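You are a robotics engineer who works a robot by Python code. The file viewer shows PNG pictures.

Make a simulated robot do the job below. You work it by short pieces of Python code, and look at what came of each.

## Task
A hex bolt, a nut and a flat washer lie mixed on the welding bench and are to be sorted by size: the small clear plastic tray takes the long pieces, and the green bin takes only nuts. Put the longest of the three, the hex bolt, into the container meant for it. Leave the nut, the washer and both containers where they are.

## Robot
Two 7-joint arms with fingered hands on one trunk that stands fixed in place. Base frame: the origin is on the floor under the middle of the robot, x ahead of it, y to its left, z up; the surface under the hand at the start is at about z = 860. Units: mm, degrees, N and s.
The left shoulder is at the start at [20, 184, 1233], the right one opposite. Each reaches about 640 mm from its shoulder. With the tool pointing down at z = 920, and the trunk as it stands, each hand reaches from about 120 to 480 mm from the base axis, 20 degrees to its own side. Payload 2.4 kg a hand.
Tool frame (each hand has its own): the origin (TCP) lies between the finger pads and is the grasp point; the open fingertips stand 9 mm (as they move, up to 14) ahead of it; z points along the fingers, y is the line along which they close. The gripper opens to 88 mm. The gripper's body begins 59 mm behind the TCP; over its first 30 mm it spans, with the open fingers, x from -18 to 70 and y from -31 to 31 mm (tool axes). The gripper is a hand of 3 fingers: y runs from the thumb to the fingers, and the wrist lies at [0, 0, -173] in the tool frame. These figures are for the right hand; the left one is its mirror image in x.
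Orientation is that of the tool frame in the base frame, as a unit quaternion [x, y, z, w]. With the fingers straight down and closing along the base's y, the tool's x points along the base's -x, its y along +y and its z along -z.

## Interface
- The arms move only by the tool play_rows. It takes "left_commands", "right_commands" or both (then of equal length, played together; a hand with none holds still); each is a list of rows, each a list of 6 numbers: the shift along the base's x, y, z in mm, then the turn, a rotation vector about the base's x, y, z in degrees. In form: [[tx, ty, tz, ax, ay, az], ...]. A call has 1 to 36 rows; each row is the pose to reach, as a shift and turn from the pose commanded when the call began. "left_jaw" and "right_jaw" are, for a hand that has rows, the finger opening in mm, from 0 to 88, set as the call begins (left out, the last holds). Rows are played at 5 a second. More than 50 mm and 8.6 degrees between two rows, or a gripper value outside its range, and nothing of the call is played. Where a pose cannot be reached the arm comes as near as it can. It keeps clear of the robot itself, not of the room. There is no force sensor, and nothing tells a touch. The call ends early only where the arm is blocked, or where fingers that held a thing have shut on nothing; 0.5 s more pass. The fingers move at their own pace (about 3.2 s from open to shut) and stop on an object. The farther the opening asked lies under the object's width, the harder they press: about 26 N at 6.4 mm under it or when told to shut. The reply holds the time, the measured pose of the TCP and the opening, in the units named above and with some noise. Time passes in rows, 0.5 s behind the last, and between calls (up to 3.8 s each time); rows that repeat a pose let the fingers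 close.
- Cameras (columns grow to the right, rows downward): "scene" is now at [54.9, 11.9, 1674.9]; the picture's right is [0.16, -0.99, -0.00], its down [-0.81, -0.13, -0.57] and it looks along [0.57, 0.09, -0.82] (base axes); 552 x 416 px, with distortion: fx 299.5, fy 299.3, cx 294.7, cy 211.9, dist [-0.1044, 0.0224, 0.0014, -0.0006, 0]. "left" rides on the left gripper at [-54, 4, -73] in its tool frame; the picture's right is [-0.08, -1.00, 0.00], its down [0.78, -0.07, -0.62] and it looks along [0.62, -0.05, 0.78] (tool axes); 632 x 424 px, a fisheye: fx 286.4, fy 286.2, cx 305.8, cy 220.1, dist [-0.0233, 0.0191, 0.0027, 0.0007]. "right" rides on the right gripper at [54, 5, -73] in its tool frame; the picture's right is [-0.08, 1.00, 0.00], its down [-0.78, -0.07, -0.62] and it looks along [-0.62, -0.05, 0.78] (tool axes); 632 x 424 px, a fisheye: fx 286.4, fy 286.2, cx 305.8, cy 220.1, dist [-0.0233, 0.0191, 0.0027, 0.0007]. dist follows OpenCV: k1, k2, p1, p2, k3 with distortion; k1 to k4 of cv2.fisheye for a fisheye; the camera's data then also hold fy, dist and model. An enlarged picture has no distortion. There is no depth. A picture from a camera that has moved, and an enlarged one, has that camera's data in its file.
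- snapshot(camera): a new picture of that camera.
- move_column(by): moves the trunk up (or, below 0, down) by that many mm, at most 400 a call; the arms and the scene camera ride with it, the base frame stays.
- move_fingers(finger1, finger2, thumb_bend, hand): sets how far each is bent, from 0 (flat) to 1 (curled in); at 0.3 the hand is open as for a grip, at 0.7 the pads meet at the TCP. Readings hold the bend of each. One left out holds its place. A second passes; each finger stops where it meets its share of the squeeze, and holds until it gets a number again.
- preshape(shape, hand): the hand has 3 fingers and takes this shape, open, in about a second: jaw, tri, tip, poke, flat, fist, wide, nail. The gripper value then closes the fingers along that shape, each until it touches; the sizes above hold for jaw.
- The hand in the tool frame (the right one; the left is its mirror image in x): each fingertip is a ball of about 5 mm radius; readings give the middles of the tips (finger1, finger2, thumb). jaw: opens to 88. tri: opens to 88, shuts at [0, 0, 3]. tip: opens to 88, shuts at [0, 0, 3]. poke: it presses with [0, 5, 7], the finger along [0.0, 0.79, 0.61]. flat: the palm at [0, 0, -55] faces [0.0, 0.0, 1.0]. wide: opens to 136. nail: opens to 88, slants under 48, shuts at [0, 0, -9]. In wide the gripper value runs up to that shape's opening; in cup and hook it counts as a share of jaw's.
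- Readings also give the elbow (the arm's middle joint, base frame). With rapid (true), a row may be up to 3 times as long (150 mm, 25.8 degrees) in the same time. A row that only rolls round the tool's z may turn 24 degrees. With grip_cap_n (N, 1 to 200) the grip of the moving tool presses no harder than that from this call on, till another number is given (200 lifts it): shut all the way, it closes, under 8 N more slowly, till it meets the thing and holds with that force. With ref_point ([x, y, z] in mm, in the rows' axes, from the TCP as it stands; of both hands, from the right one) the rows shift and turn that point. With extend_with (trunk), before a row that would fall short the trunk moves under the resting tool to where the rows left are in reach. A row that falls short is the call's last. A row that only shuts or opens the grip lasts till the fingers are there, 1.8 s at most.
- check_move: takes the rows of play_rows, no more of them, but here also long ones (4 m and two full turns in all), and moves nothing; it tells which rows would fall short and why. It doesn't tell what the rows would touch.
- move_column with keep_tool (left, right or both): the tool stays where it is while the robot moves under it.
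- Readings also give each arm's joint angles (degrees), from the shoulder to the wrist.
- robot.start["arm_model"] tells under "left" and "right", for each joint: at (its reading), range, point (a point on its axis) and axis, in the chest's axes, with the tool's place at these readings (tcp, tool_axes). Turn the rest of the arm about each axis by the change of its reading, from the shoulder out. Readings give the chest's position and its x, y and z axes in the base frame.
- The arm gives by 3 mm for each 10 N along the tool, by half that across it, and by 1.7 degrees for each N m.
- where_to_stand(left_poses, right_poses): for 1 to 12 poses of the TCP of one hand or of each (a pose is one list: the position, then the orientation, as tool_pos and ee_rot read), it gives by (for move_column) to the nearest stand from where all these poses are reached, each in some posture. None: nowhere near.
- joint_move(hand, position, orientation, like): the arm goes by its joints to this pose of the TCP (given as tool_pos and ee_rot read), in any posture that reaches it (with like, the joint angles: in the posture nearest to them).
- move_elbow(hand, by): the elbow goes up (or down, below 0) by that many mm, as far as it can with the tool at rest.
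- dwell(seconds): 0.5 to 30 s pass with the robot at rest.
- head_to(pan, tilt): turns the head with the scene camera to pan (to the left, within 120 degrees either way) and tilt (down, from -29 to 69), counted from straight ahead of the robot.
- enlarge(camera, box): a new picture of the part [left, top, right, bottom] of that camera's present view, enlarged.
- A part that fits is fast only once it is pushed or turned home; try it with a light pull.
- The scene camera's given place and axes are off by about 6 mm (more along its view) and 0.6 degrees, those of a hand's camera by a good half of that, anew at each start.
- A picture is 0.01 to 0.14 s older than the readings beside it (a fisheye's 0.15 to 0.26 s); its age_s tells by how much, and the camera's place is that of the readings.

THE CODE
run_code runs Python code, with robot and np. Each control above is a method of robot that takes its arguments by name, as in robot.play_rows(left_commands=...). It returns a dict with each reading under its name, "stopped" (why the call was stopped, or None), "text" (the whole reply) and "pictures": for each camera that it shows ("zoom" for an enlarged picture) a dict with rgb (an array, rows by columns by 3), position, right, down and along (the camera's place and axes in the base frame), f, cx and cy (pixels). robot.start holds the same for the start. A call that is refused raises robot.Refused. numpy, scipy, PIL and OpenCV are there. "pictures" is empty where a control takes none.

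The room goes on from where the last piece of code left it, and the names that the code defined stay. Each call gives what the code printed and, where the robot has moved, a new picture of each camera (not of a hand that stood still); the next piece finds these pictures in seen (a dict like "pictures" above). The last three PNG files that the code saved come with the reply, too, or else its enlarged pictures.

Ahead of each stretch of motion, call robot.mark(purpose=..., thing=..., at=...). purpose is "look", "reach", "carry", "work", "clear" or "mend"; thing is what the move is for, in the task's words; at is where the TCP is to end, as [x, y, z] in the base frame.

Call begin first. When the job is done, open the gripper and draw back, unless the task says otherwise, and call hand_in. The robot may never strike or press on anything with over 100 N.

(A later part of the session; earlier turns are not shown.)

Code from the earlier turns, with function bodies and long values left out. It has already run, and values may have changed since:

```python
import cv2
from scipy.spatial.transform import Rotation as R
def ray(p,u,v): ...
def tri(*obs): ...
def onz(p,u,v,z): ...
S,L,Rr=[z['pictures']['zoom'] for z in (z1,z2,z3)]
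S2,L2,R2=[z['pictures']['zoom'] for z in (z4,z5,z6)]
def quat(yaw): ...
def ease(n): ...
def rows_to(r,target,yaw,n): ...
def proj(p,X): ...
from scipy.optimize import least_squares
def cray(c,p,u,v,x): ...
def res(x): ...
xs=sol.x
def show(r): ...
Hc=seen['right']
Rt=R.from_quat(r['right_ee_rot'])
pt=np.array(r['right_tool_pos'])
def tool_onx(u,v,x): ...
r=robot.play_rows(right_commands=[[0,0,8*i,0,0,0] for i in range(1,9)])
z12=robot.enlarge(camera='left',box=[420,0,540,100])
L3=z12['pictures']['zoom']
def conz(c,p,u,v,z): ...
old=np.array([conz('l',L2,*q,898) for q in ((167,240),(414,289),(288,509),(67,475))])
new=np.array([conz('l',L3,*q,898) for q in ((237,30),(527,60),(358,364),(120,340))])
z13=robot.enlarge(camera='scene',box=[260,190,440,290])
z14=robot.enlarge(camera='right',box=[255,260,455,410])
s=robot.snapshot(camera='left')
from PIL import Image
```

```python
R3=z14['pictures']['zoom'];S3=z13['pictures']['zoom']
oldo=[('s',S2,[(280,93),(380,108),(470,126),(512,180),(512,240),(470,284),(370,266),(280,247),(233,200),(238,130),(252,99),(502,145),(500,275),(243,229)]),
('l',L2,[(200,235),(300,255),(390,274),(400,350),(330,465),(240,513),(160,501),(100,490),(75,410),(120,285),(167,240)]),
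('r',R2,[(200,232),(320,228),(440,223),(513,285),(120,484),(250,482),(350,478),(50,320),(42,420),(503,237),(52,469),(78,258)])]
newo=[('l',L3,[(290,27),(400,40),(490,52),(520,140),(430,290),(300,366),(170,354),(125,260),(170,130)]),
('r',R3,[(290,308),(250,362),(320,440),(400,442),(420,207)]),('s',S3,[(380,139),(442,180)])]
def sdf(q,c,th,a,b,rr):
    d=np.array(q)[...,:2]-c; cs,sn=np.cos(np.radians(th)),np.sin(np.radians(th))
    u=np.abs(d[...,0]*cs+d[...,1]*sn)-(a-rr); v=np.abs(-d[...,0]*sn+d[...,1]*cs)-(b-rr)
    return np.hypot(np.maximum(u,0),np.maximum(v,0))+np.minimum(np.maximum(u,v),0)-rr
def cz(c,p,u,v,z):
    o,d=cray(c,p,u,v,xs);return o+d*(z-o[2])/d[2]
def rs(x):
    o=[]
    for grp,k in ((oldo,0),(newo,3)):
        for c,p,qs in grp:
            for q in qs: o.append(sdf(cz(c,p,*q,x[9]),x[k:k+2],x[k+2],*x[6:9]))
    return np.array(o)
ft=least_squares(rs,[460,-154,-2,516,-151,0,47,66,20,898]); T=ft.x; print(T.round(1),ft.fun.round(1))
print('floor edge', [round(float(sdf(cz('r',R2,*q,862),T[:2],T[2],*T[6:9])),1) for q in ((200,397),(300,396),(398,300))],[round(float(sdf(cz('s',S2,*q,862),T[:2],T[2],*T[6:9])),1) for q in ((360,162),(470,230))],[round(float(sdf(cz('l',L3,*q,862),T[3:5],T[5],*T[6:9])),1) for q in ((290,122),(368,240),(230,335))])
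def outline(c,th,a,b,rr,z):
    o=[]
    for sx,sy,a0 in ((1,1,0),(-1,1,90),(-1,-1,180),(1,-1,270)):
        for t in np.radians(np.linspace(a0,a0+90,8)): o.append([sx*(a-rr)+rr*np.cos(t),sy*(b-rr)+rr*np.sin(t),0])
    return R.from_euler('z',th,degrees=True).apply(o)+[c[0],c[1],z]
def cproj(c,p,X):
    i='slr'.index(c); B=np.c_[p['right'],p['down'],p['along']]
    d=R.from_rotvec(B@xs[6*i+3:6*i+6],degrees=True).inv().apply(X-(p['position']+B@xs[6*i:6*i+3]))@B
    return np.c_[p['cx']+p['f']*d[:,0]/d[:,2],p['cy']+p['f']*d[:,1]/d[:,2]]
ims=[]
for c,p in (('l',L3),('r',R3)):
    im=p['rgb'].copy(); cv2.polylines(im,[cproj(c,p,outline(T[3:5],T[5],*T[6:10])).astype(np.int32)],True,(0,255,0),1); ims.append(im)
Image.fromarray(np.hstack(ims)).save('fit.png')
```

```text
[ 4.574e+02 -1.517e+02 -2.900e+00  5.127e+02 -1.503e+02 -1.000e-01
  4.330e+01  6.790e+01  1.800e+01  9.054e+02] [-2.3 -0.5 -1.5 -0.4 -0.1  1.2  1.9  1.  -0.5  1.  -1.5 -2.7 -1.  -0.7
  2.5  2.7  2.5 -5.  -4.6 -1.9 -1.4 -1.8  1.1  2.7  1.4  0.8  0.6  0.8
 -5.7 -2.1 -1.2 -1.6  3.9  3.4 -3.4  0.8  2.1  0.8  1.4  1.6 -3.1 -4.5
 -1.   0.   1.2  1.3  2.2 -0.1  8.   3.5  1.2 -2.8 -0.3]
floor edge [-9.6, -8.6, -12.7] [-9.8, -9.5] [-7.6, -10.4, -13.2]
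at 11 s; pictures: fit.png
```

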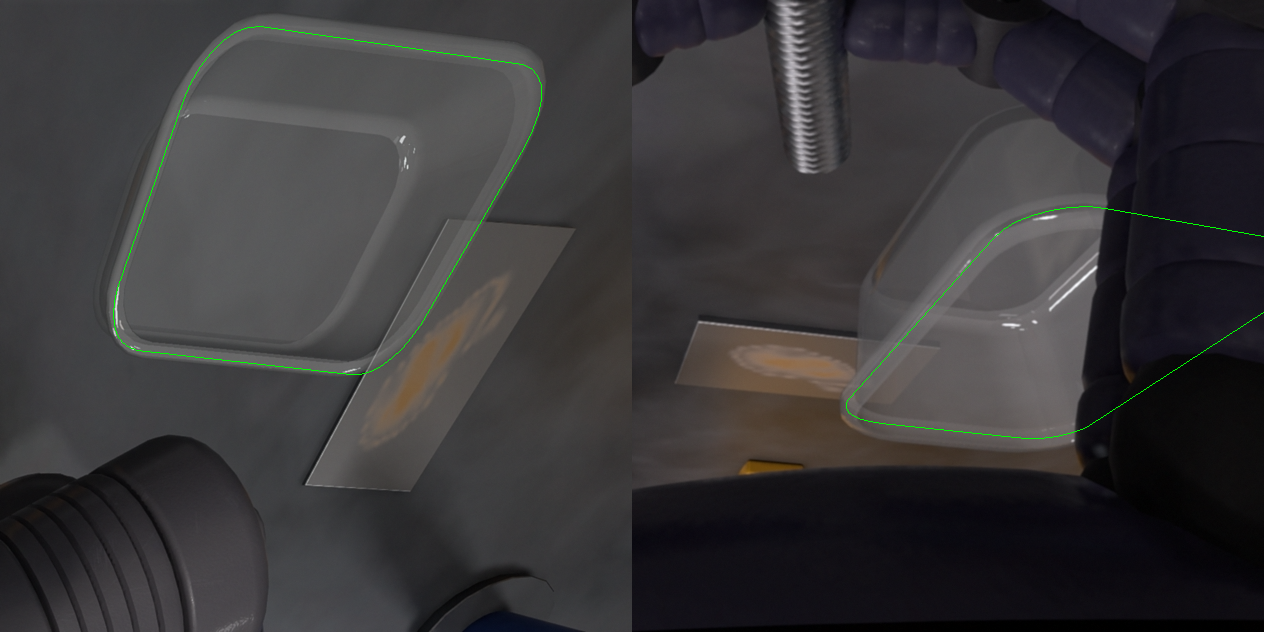

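```python
def seg(a,b,ra,rb,n=6): return [np.r_[np.array(a)*(1-t)+np.array(b)*t,ra*(1-t)+rb*t] for t in np.linspace(0,1,n)]
hand=[]
for x,sg in ((8,1),(-8,1),(0,-1)):
    ch=[(x,sg*15,-8),(x,sg*30,-14.5),(x,sg*40,-34),(x,sg*24,-64)];rr=[5,6.5,8,10]
    for i in range(3): hand+=seg(ch[i],ch[i+1],rr[i],rr[i+1])
    hand.append(np.array([x,sg*37,-31,8]))
for y in (-31,0,31): hand+=seg((-18,y,-59),(70,y,-59),0,0,12)
hand=np.array(hand); bolt=np.array(seg((22,-1,-11),(-27,-1,-8),5,5)+[np.r_[22+dx,-1+9.8*np.cos(t),-11+9*np.sin(t),0] for dx in (-3.2,3.2) for t in np.linspace(0,2*np.pi,12,endpoint=False)])
def dense(o):
    return np.vstack([np.linspace(o[i],o[(i+1)%len(o)],max(2,int(np.linalg.norm(o[i]-o[(i+1)%len(o)])/2))) for i in range(len(o))])
def traypts(c,th,a,b,zt): return np.vstack([dense(outline(c,th,a-3-5*t,b-3-5*t,16,zt+1-(zt-862)*t)) for t in np.linspace(0,1,20)]+[dense(outline(c,th,a+3,b+3,21,zt+1))])
from scipy.spatial import cKDTree
tree=cKDTree(traypts([514,-150.5],0,43.3,67,905))
def ori(yaw,tilt): return R.from_euler('y',-tilt,degrees=True)*R.from_quat(quat(yaw))
def clear(p,Q,m): return (tree.query(p+Q.apply(m[:,:3]))[0]-m[:,3]).min()
sh=np.array([20,-183.5,1153.3])
for yaw in (0,-15,-25,-35,-45,-60):
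  for tilt in (16,20,24):
    Q=ori(yaw,tilt); allm=np.vstack([hand,bolt]); zz=862.5-(Q.apply(allm[:,:3])[:,2]-allm[:,3]).min()
    best=max(((min(clear(np.array([x,-150.5,zz]),Q,hand),clear(np.array([x,-150.5,zz]),Q,bolt)),x) for x in range(500,530)))
    p=np.array([best[1],-150.5,zz])
    print(yaw,tilt,p.round(1),'clear',round(clear(p,Q,hand),1),round(clear(p,Q,bolt),1),'reach',round(np.linalg.norm(p+Q.apply([0,0,-173])-sh)),'bolt low',round((p+Q.apply(bolt[:,:3]))[:,2].min(),1),'com',round((p+Q.apply([2,0,-10]))[2],1))
```

```text
0 16 [ 515.  -150.5  867.5] clear 9.5 7.8 reach 464 bolt low 862.5 com 876.6
0 20 [ 516.  -150.5  869.2] clear 8.4 8.3 reach 455 bolt low 862.5 com 878.0
0 24 [ 516.  -150.5  870.9] clear 7.3 8.0 reach 445 bolt low 862.5 com 879.2
-15 16 [ 516.  -150.5  867.4] clear 8.6 7.8 reach 465 bolt low 862.5 com 876.4
-15 20 [ 516.  -150.5  869. ] clear 8.5 8.1 reach 455 bolt low 862.5 com 877.8
-15 24 [ 516.  -150.5  870.7] clear 7.1 7.6 reach 445 bolt low 862.5 com 879.0
-25 16 [ 517.  -150.5  867. ] clear 8.2 8.5 reach 466 bolt low 862.5 com 876.1
-25 20 [ 518.  -150.5  868.6] clear 6.5 8.8 reach 457 bolt low 862.5 com 877.4
-25 24 [ 520.  -150.5  870.1] clear 5.0 8.3 reach 449 bolt low 862.5 com 878.5
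-35 16 [ 521.  -150.5  866.4] clear 5.7 6.7 reach 470 bolt low 862.5 com 875.6
-35 20 [ 522.  -150.5  867.9] clear 4.6 7.0 reach 461 bolt low 862.5 com 876.7
-35 24 [ 523.  -150.5  869.3] clear 3.1 7.4 reach 452 bolt low 862.5 com 877.8
-45 16 [ 522.  -150.5  865.7] clear 1.2 8.5 reach 471 bolt low 862.5 com 874.9
-45 20 [ 524.  -150.5  867. ] clear 1.7 7.8 reach 463 bolt low 862.5 com 875.9
-45 24 [ 525.  -150.5  868.5] clear 1.4 8.1 reach 454 bolt low 862.5 com 877.1
-60 16 [ 523.  -150.5  864.3] clear -4.1 12.7 reach 473 bolt low 862.5 com 873.6
-60 20 [ 525.  -150.5  865.5] clear -3.2 11.8 reach 464 bolt low 862.5 com 874.6
-60 24 [ 527.  -150.5  866.8] clear -2.8 10.8 reach 456 bolt low 862.5 com 875.5
at 11 s; pictures: none, as the robot has not moved
```

```python
def rows_Q(r,target,Q,n,arc=0):
    p=np.array(r['right_tool_pos']); rv=(Q*R.from_quat(r['right_ee_rot']).inv()).as_rotvec(degrees=True)
    return [list(map(float,np.r_[(np.array(target)-p)*s+[0,0,arc*4*s*(1-s)],rv*s])) for s in ease(n)]
Qp=ori(-10,21)
rows=rows_Q(r,[512,-150.5,928],Qp,13,arc=14)
c=robot.check_move(right_commands=rows+rows_Q(r,[516,-150.5,869],Qp,1)); print(c['text'])
if 'every row is in reach' in c['text']:
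    robot.mark(purpose='carry',thing='hex bolt',at=[516,-150.5,870])
    r=robot.play_rows(right_commands=rows); show(r); print(r['right_joint angles'],r['chest position'])
    z15=robot.enlarge(camera='left',box=[420,0,540,100])
    z16=robot.enlarge(camera='scene',box=[335,190,430,262])
    z17=robot.enlarge(camera='right',box=[130,40,510,330])
```

```text
every row is in reach
right fingertips at the last pose, as now bent (base frame): [[507.0, -142.0, 875.0], [521.0, -145.0, 881.0], [511.0, -161.0, 878.0]]
None {'time': 14.3, 'right_tool_pos': [510.8, -149.8, 929.0], 'right_ee_rot': [0.088, 0.979, 0.017, 0.181], 'right_finger_gap': 5.2, 'right_fingertips': [[7.7, 7.2, -7.9], [-7.5, 7.2, -8.1], [-0.3, -10.1, -9.2]], 'right_bend': [0.74, 0.74, 0.96]}
[105.6, 6.1, 23.8, 53.5, -39.6, -37.7, -54.9] [-0.1, 0.0, 1149.2]
at 14 s; pictures: scene, right, 038_zoom.png, 039_zoom.png, 040_zoom.png
```

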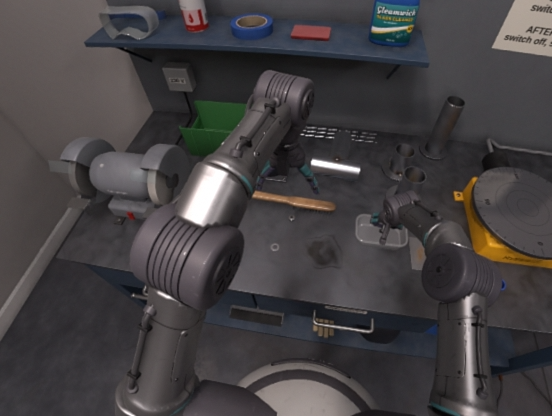

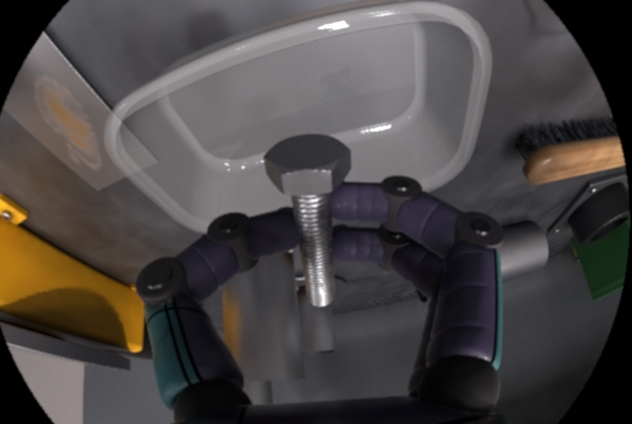

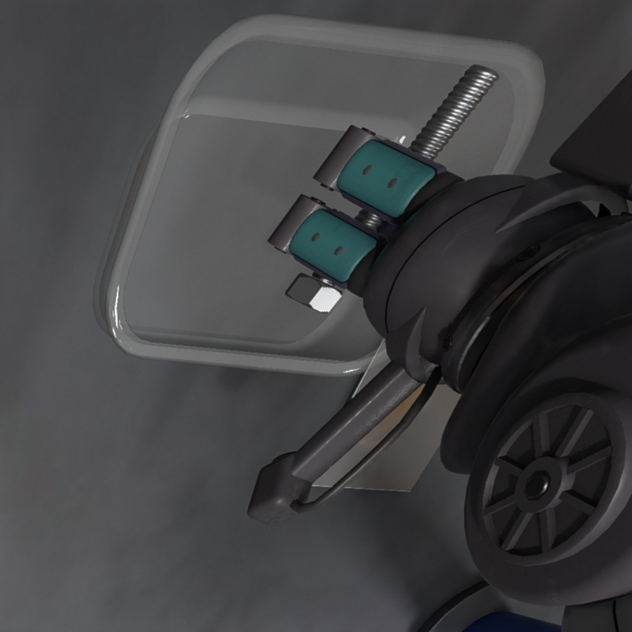

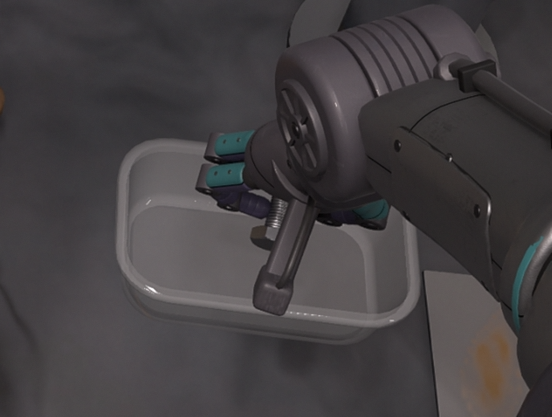

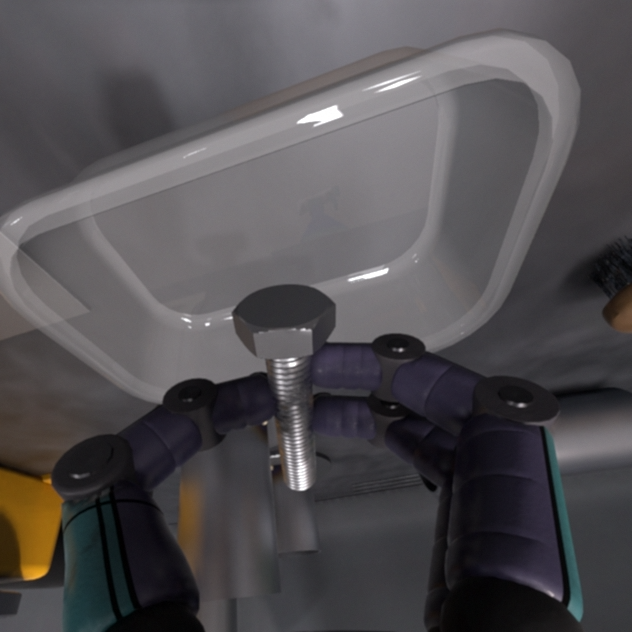

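```python
R4=z17['pictures']['zoom'];S4=z16['pictures']['zoom'];L4=z15['pictures']['zoom']
newo2=[('l',L4,[(290,27),(400,40),(490,52),(520,140),(300,366),(170,354),(125,260),(170,130),(235,35)]),
('r',R4,[(100,187),(200,152),(300,116),(420,72),(500,50),(555,85),(553,160),(510,260),(470,322),(140,388),(60,330),(10,280),(12,230)]),
('s',S4,[(165,146),(123,190),(122,245),(138,282),(200,300),(330,317),(400,314),(413,270)])]
def rs2(x): return np.array([sdf(cz(c,p,*q,x[6]),x[:2],x[2],*x[3:6])*(1 if c=='r' else .6) for c,p,qs in newo2 for q in qs])
f2=least_squares(rs2,[514,-151,0,44,66,20,902]);T2=f2.x;print(T2.round(1),f2.fun.round(1))
tree=cKDTree(traypts(T2[:2],T2[2],T2[3],T2[4],T2[6]+1))
Qn=R.from_quat(r['right_ee_rot']);pn=np.array(r['right_tool_pos'])
print(cproj('l',L4,pn+Qn.apply([[22,-1,-11],[-31,-1,-8]])),cproj('r',R4,pn+Qn.apply([[22,-1,-11],[-31,-1,-8]])))
for x in (512,514,516,518):
    p=np.array([x,T2[1],868.5]); print(x,[round(min(clear(pn+(p-pn)*t,Qp,m) for t in np.linspace(0,1,15)),1) for m in (hand,bolt)])
```

```text
[ 5.140e+02 -1.527e+02  8.000e-01  4.480e+01  6.940e+01  2.520e+01
  8.991e+02] [ 0.4  0.4  0.2 -0.3 -0.8 -0.8 -0.2 -0.5  0.5  0.5  0.2  0.1  0.1  0.4
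  0.4  0.6 -0.2 -0.8  0.2  0.4  0.3  0.1 -0.8  0.3  0.  -0.  -0.7 -0.5
 -0.5 -0.8]
[[307.61862048 301.80192885]
 [474.54729831  88.38953879]] [[288.46955552 314.64741416]
 [301.41987518 472.77046831]]
512 [np.float64(10.5), np.float64(5.8)]
514 [np.float64(11.4), np.float64(7.7)]
516 [np.float64(10.8), np.float64(9.7)]
518 [np.float64(10.0), np.float64(8.9)]
at 14 s; pictures: none, as the robot has not moved
```

```python
robot.mark(purpose='carry',thing='hex bolt',at=[516,-152.4,868.5])
r=robot.play_rows(right_commands=rows_Q(r,[516,-152.4,868.5],Qp,7)); show(r)
z=robot.enlarge(camera='left',box=[420,0,540,100])
z=robot.enlarge(camera='right',box=[130,40,510,330])
```

```text
None {'time': 16.0, 'right_tool_pos': [517.7, -154.3, 869.7], 'right_ee_rot': [0.084, 0.98, 0.014, 0.18], 'right_finger_gap': 5.2, 'right_fingertips': [[7.7, 7.2, -7.9], [-7.5, 7.2, -8.1], [-0.3, -10.1, -9.2]], 'right_bend': [0.74, 0.74, 0.96]}
at 16 s; pictures: scene, right, 043_zoom.png, 044_zoom.png
```

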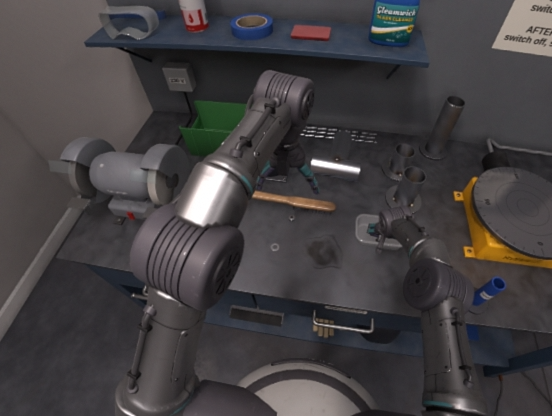

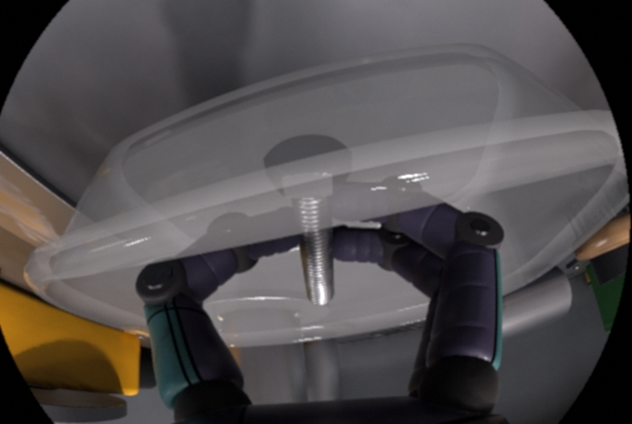

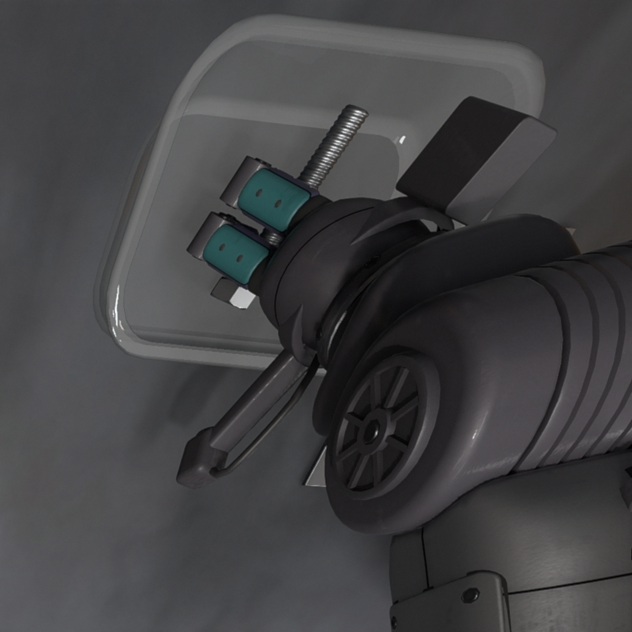

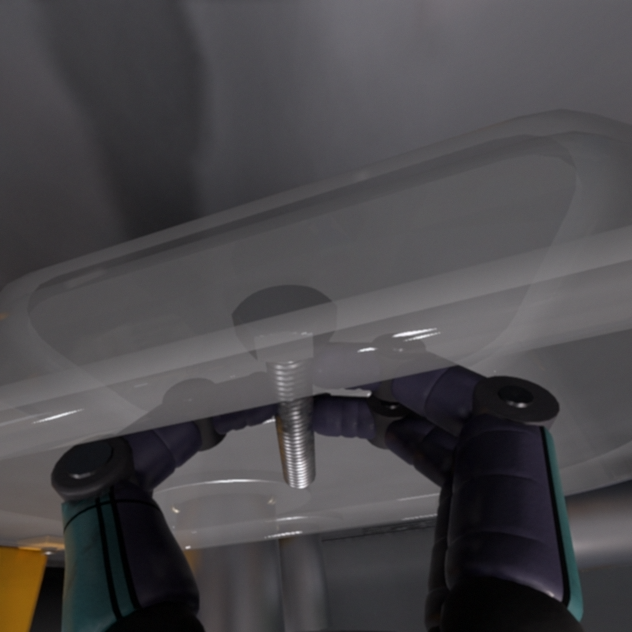

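```python
robot.mark(purpose='clear',thing='hex bolt',at=[440,-200,1010])
r=robot.play_rows(right_commands=[[0]*6],right_jaw=23); show(r)
z=robot.enlarge(camera='left',box=[420,0,540,100])
```

```text
None {'time': 17.6, 'right_tool_pos': [518.0, -154.1, 869.2], 'right_ee_rot': [0.083, 0.98, 0.015, 0.181], 'right_finger_gap': 22.4, 'right_fingertips': [[9.0, 16.8, -8.4], [-7.9, 15.6, -9.0], [-0.1, -18.2, -9.0]], 'right_bend': [0.65, 0.65, 0.42]}
at 18 s; pictures: scene, right, 047_zoom.png
```

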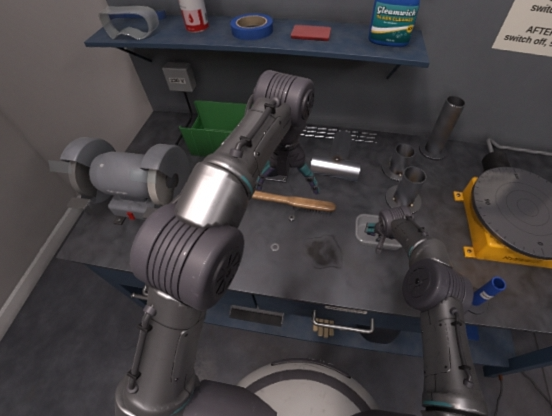

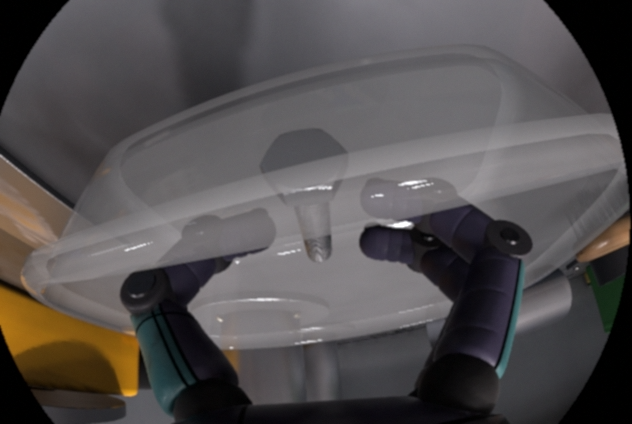

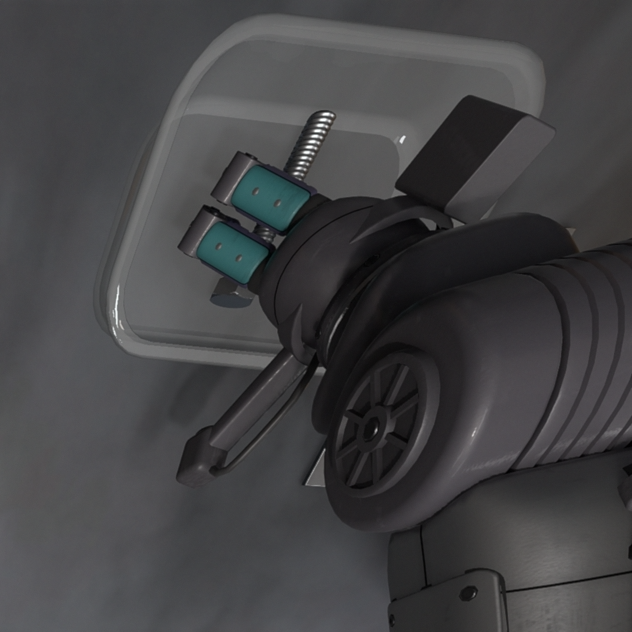

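```python
robot.mark(purpose='clear',thing='hex bolt',at=[448,-204,1009])
rows=[]
for s in ease(9):
    d=2*s*(1-s)*np.array([-5,0,115])+s*s*np.array([-70,-50,140]); rows.append([*map(float,d),0,0,0])
r=robot.play_rows(right_commands=rows,right_jaw=88); show(r)
za=robot.enlarge(camera='left',box=[420,0,540,100])
zb=robot.enlarge(camera='scene',box=[255,190,435,285]); SE=zb['pictures']['zoom']
print(cproj('s',SE,np.array([cz('s',S,53,197,861),cz('s',S,102,109,865)])))
```

```text
None {'time': 19.9, 'right_tool_pos': [446.9, -203.9, 1007.7], 'right_ee_rot': [0.083, 0.98, 0.015, 0.181], 'right_finger_gap': 87.7, 'right_fingertips': [[8.6, 49.0, 3.1], [-7.6, 49.4, 4.5], [0.5, -49.9, 3.5]], 'right_bend': [0.3, 0.29, 0.3]}
[[ 60.67203553 236.46026429]
 [110.85423738 149.09641093]]
at 20 s; pictures: scene, right, 050_zoom.png, 051_zoom.png
```

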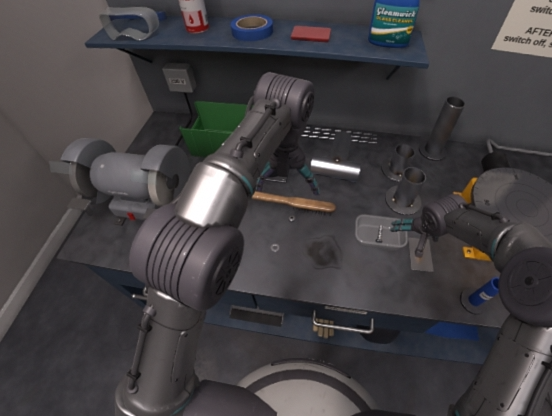

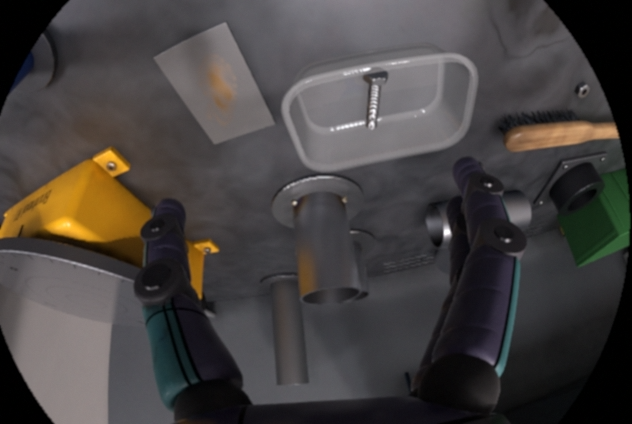

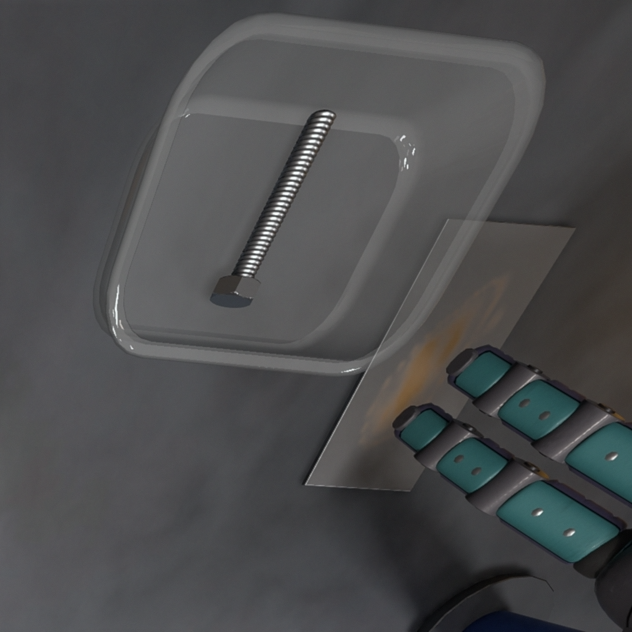

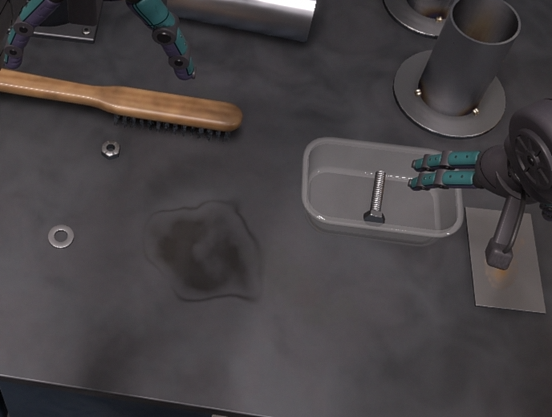

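Request:
hand_in()

```text
Handed in.
```

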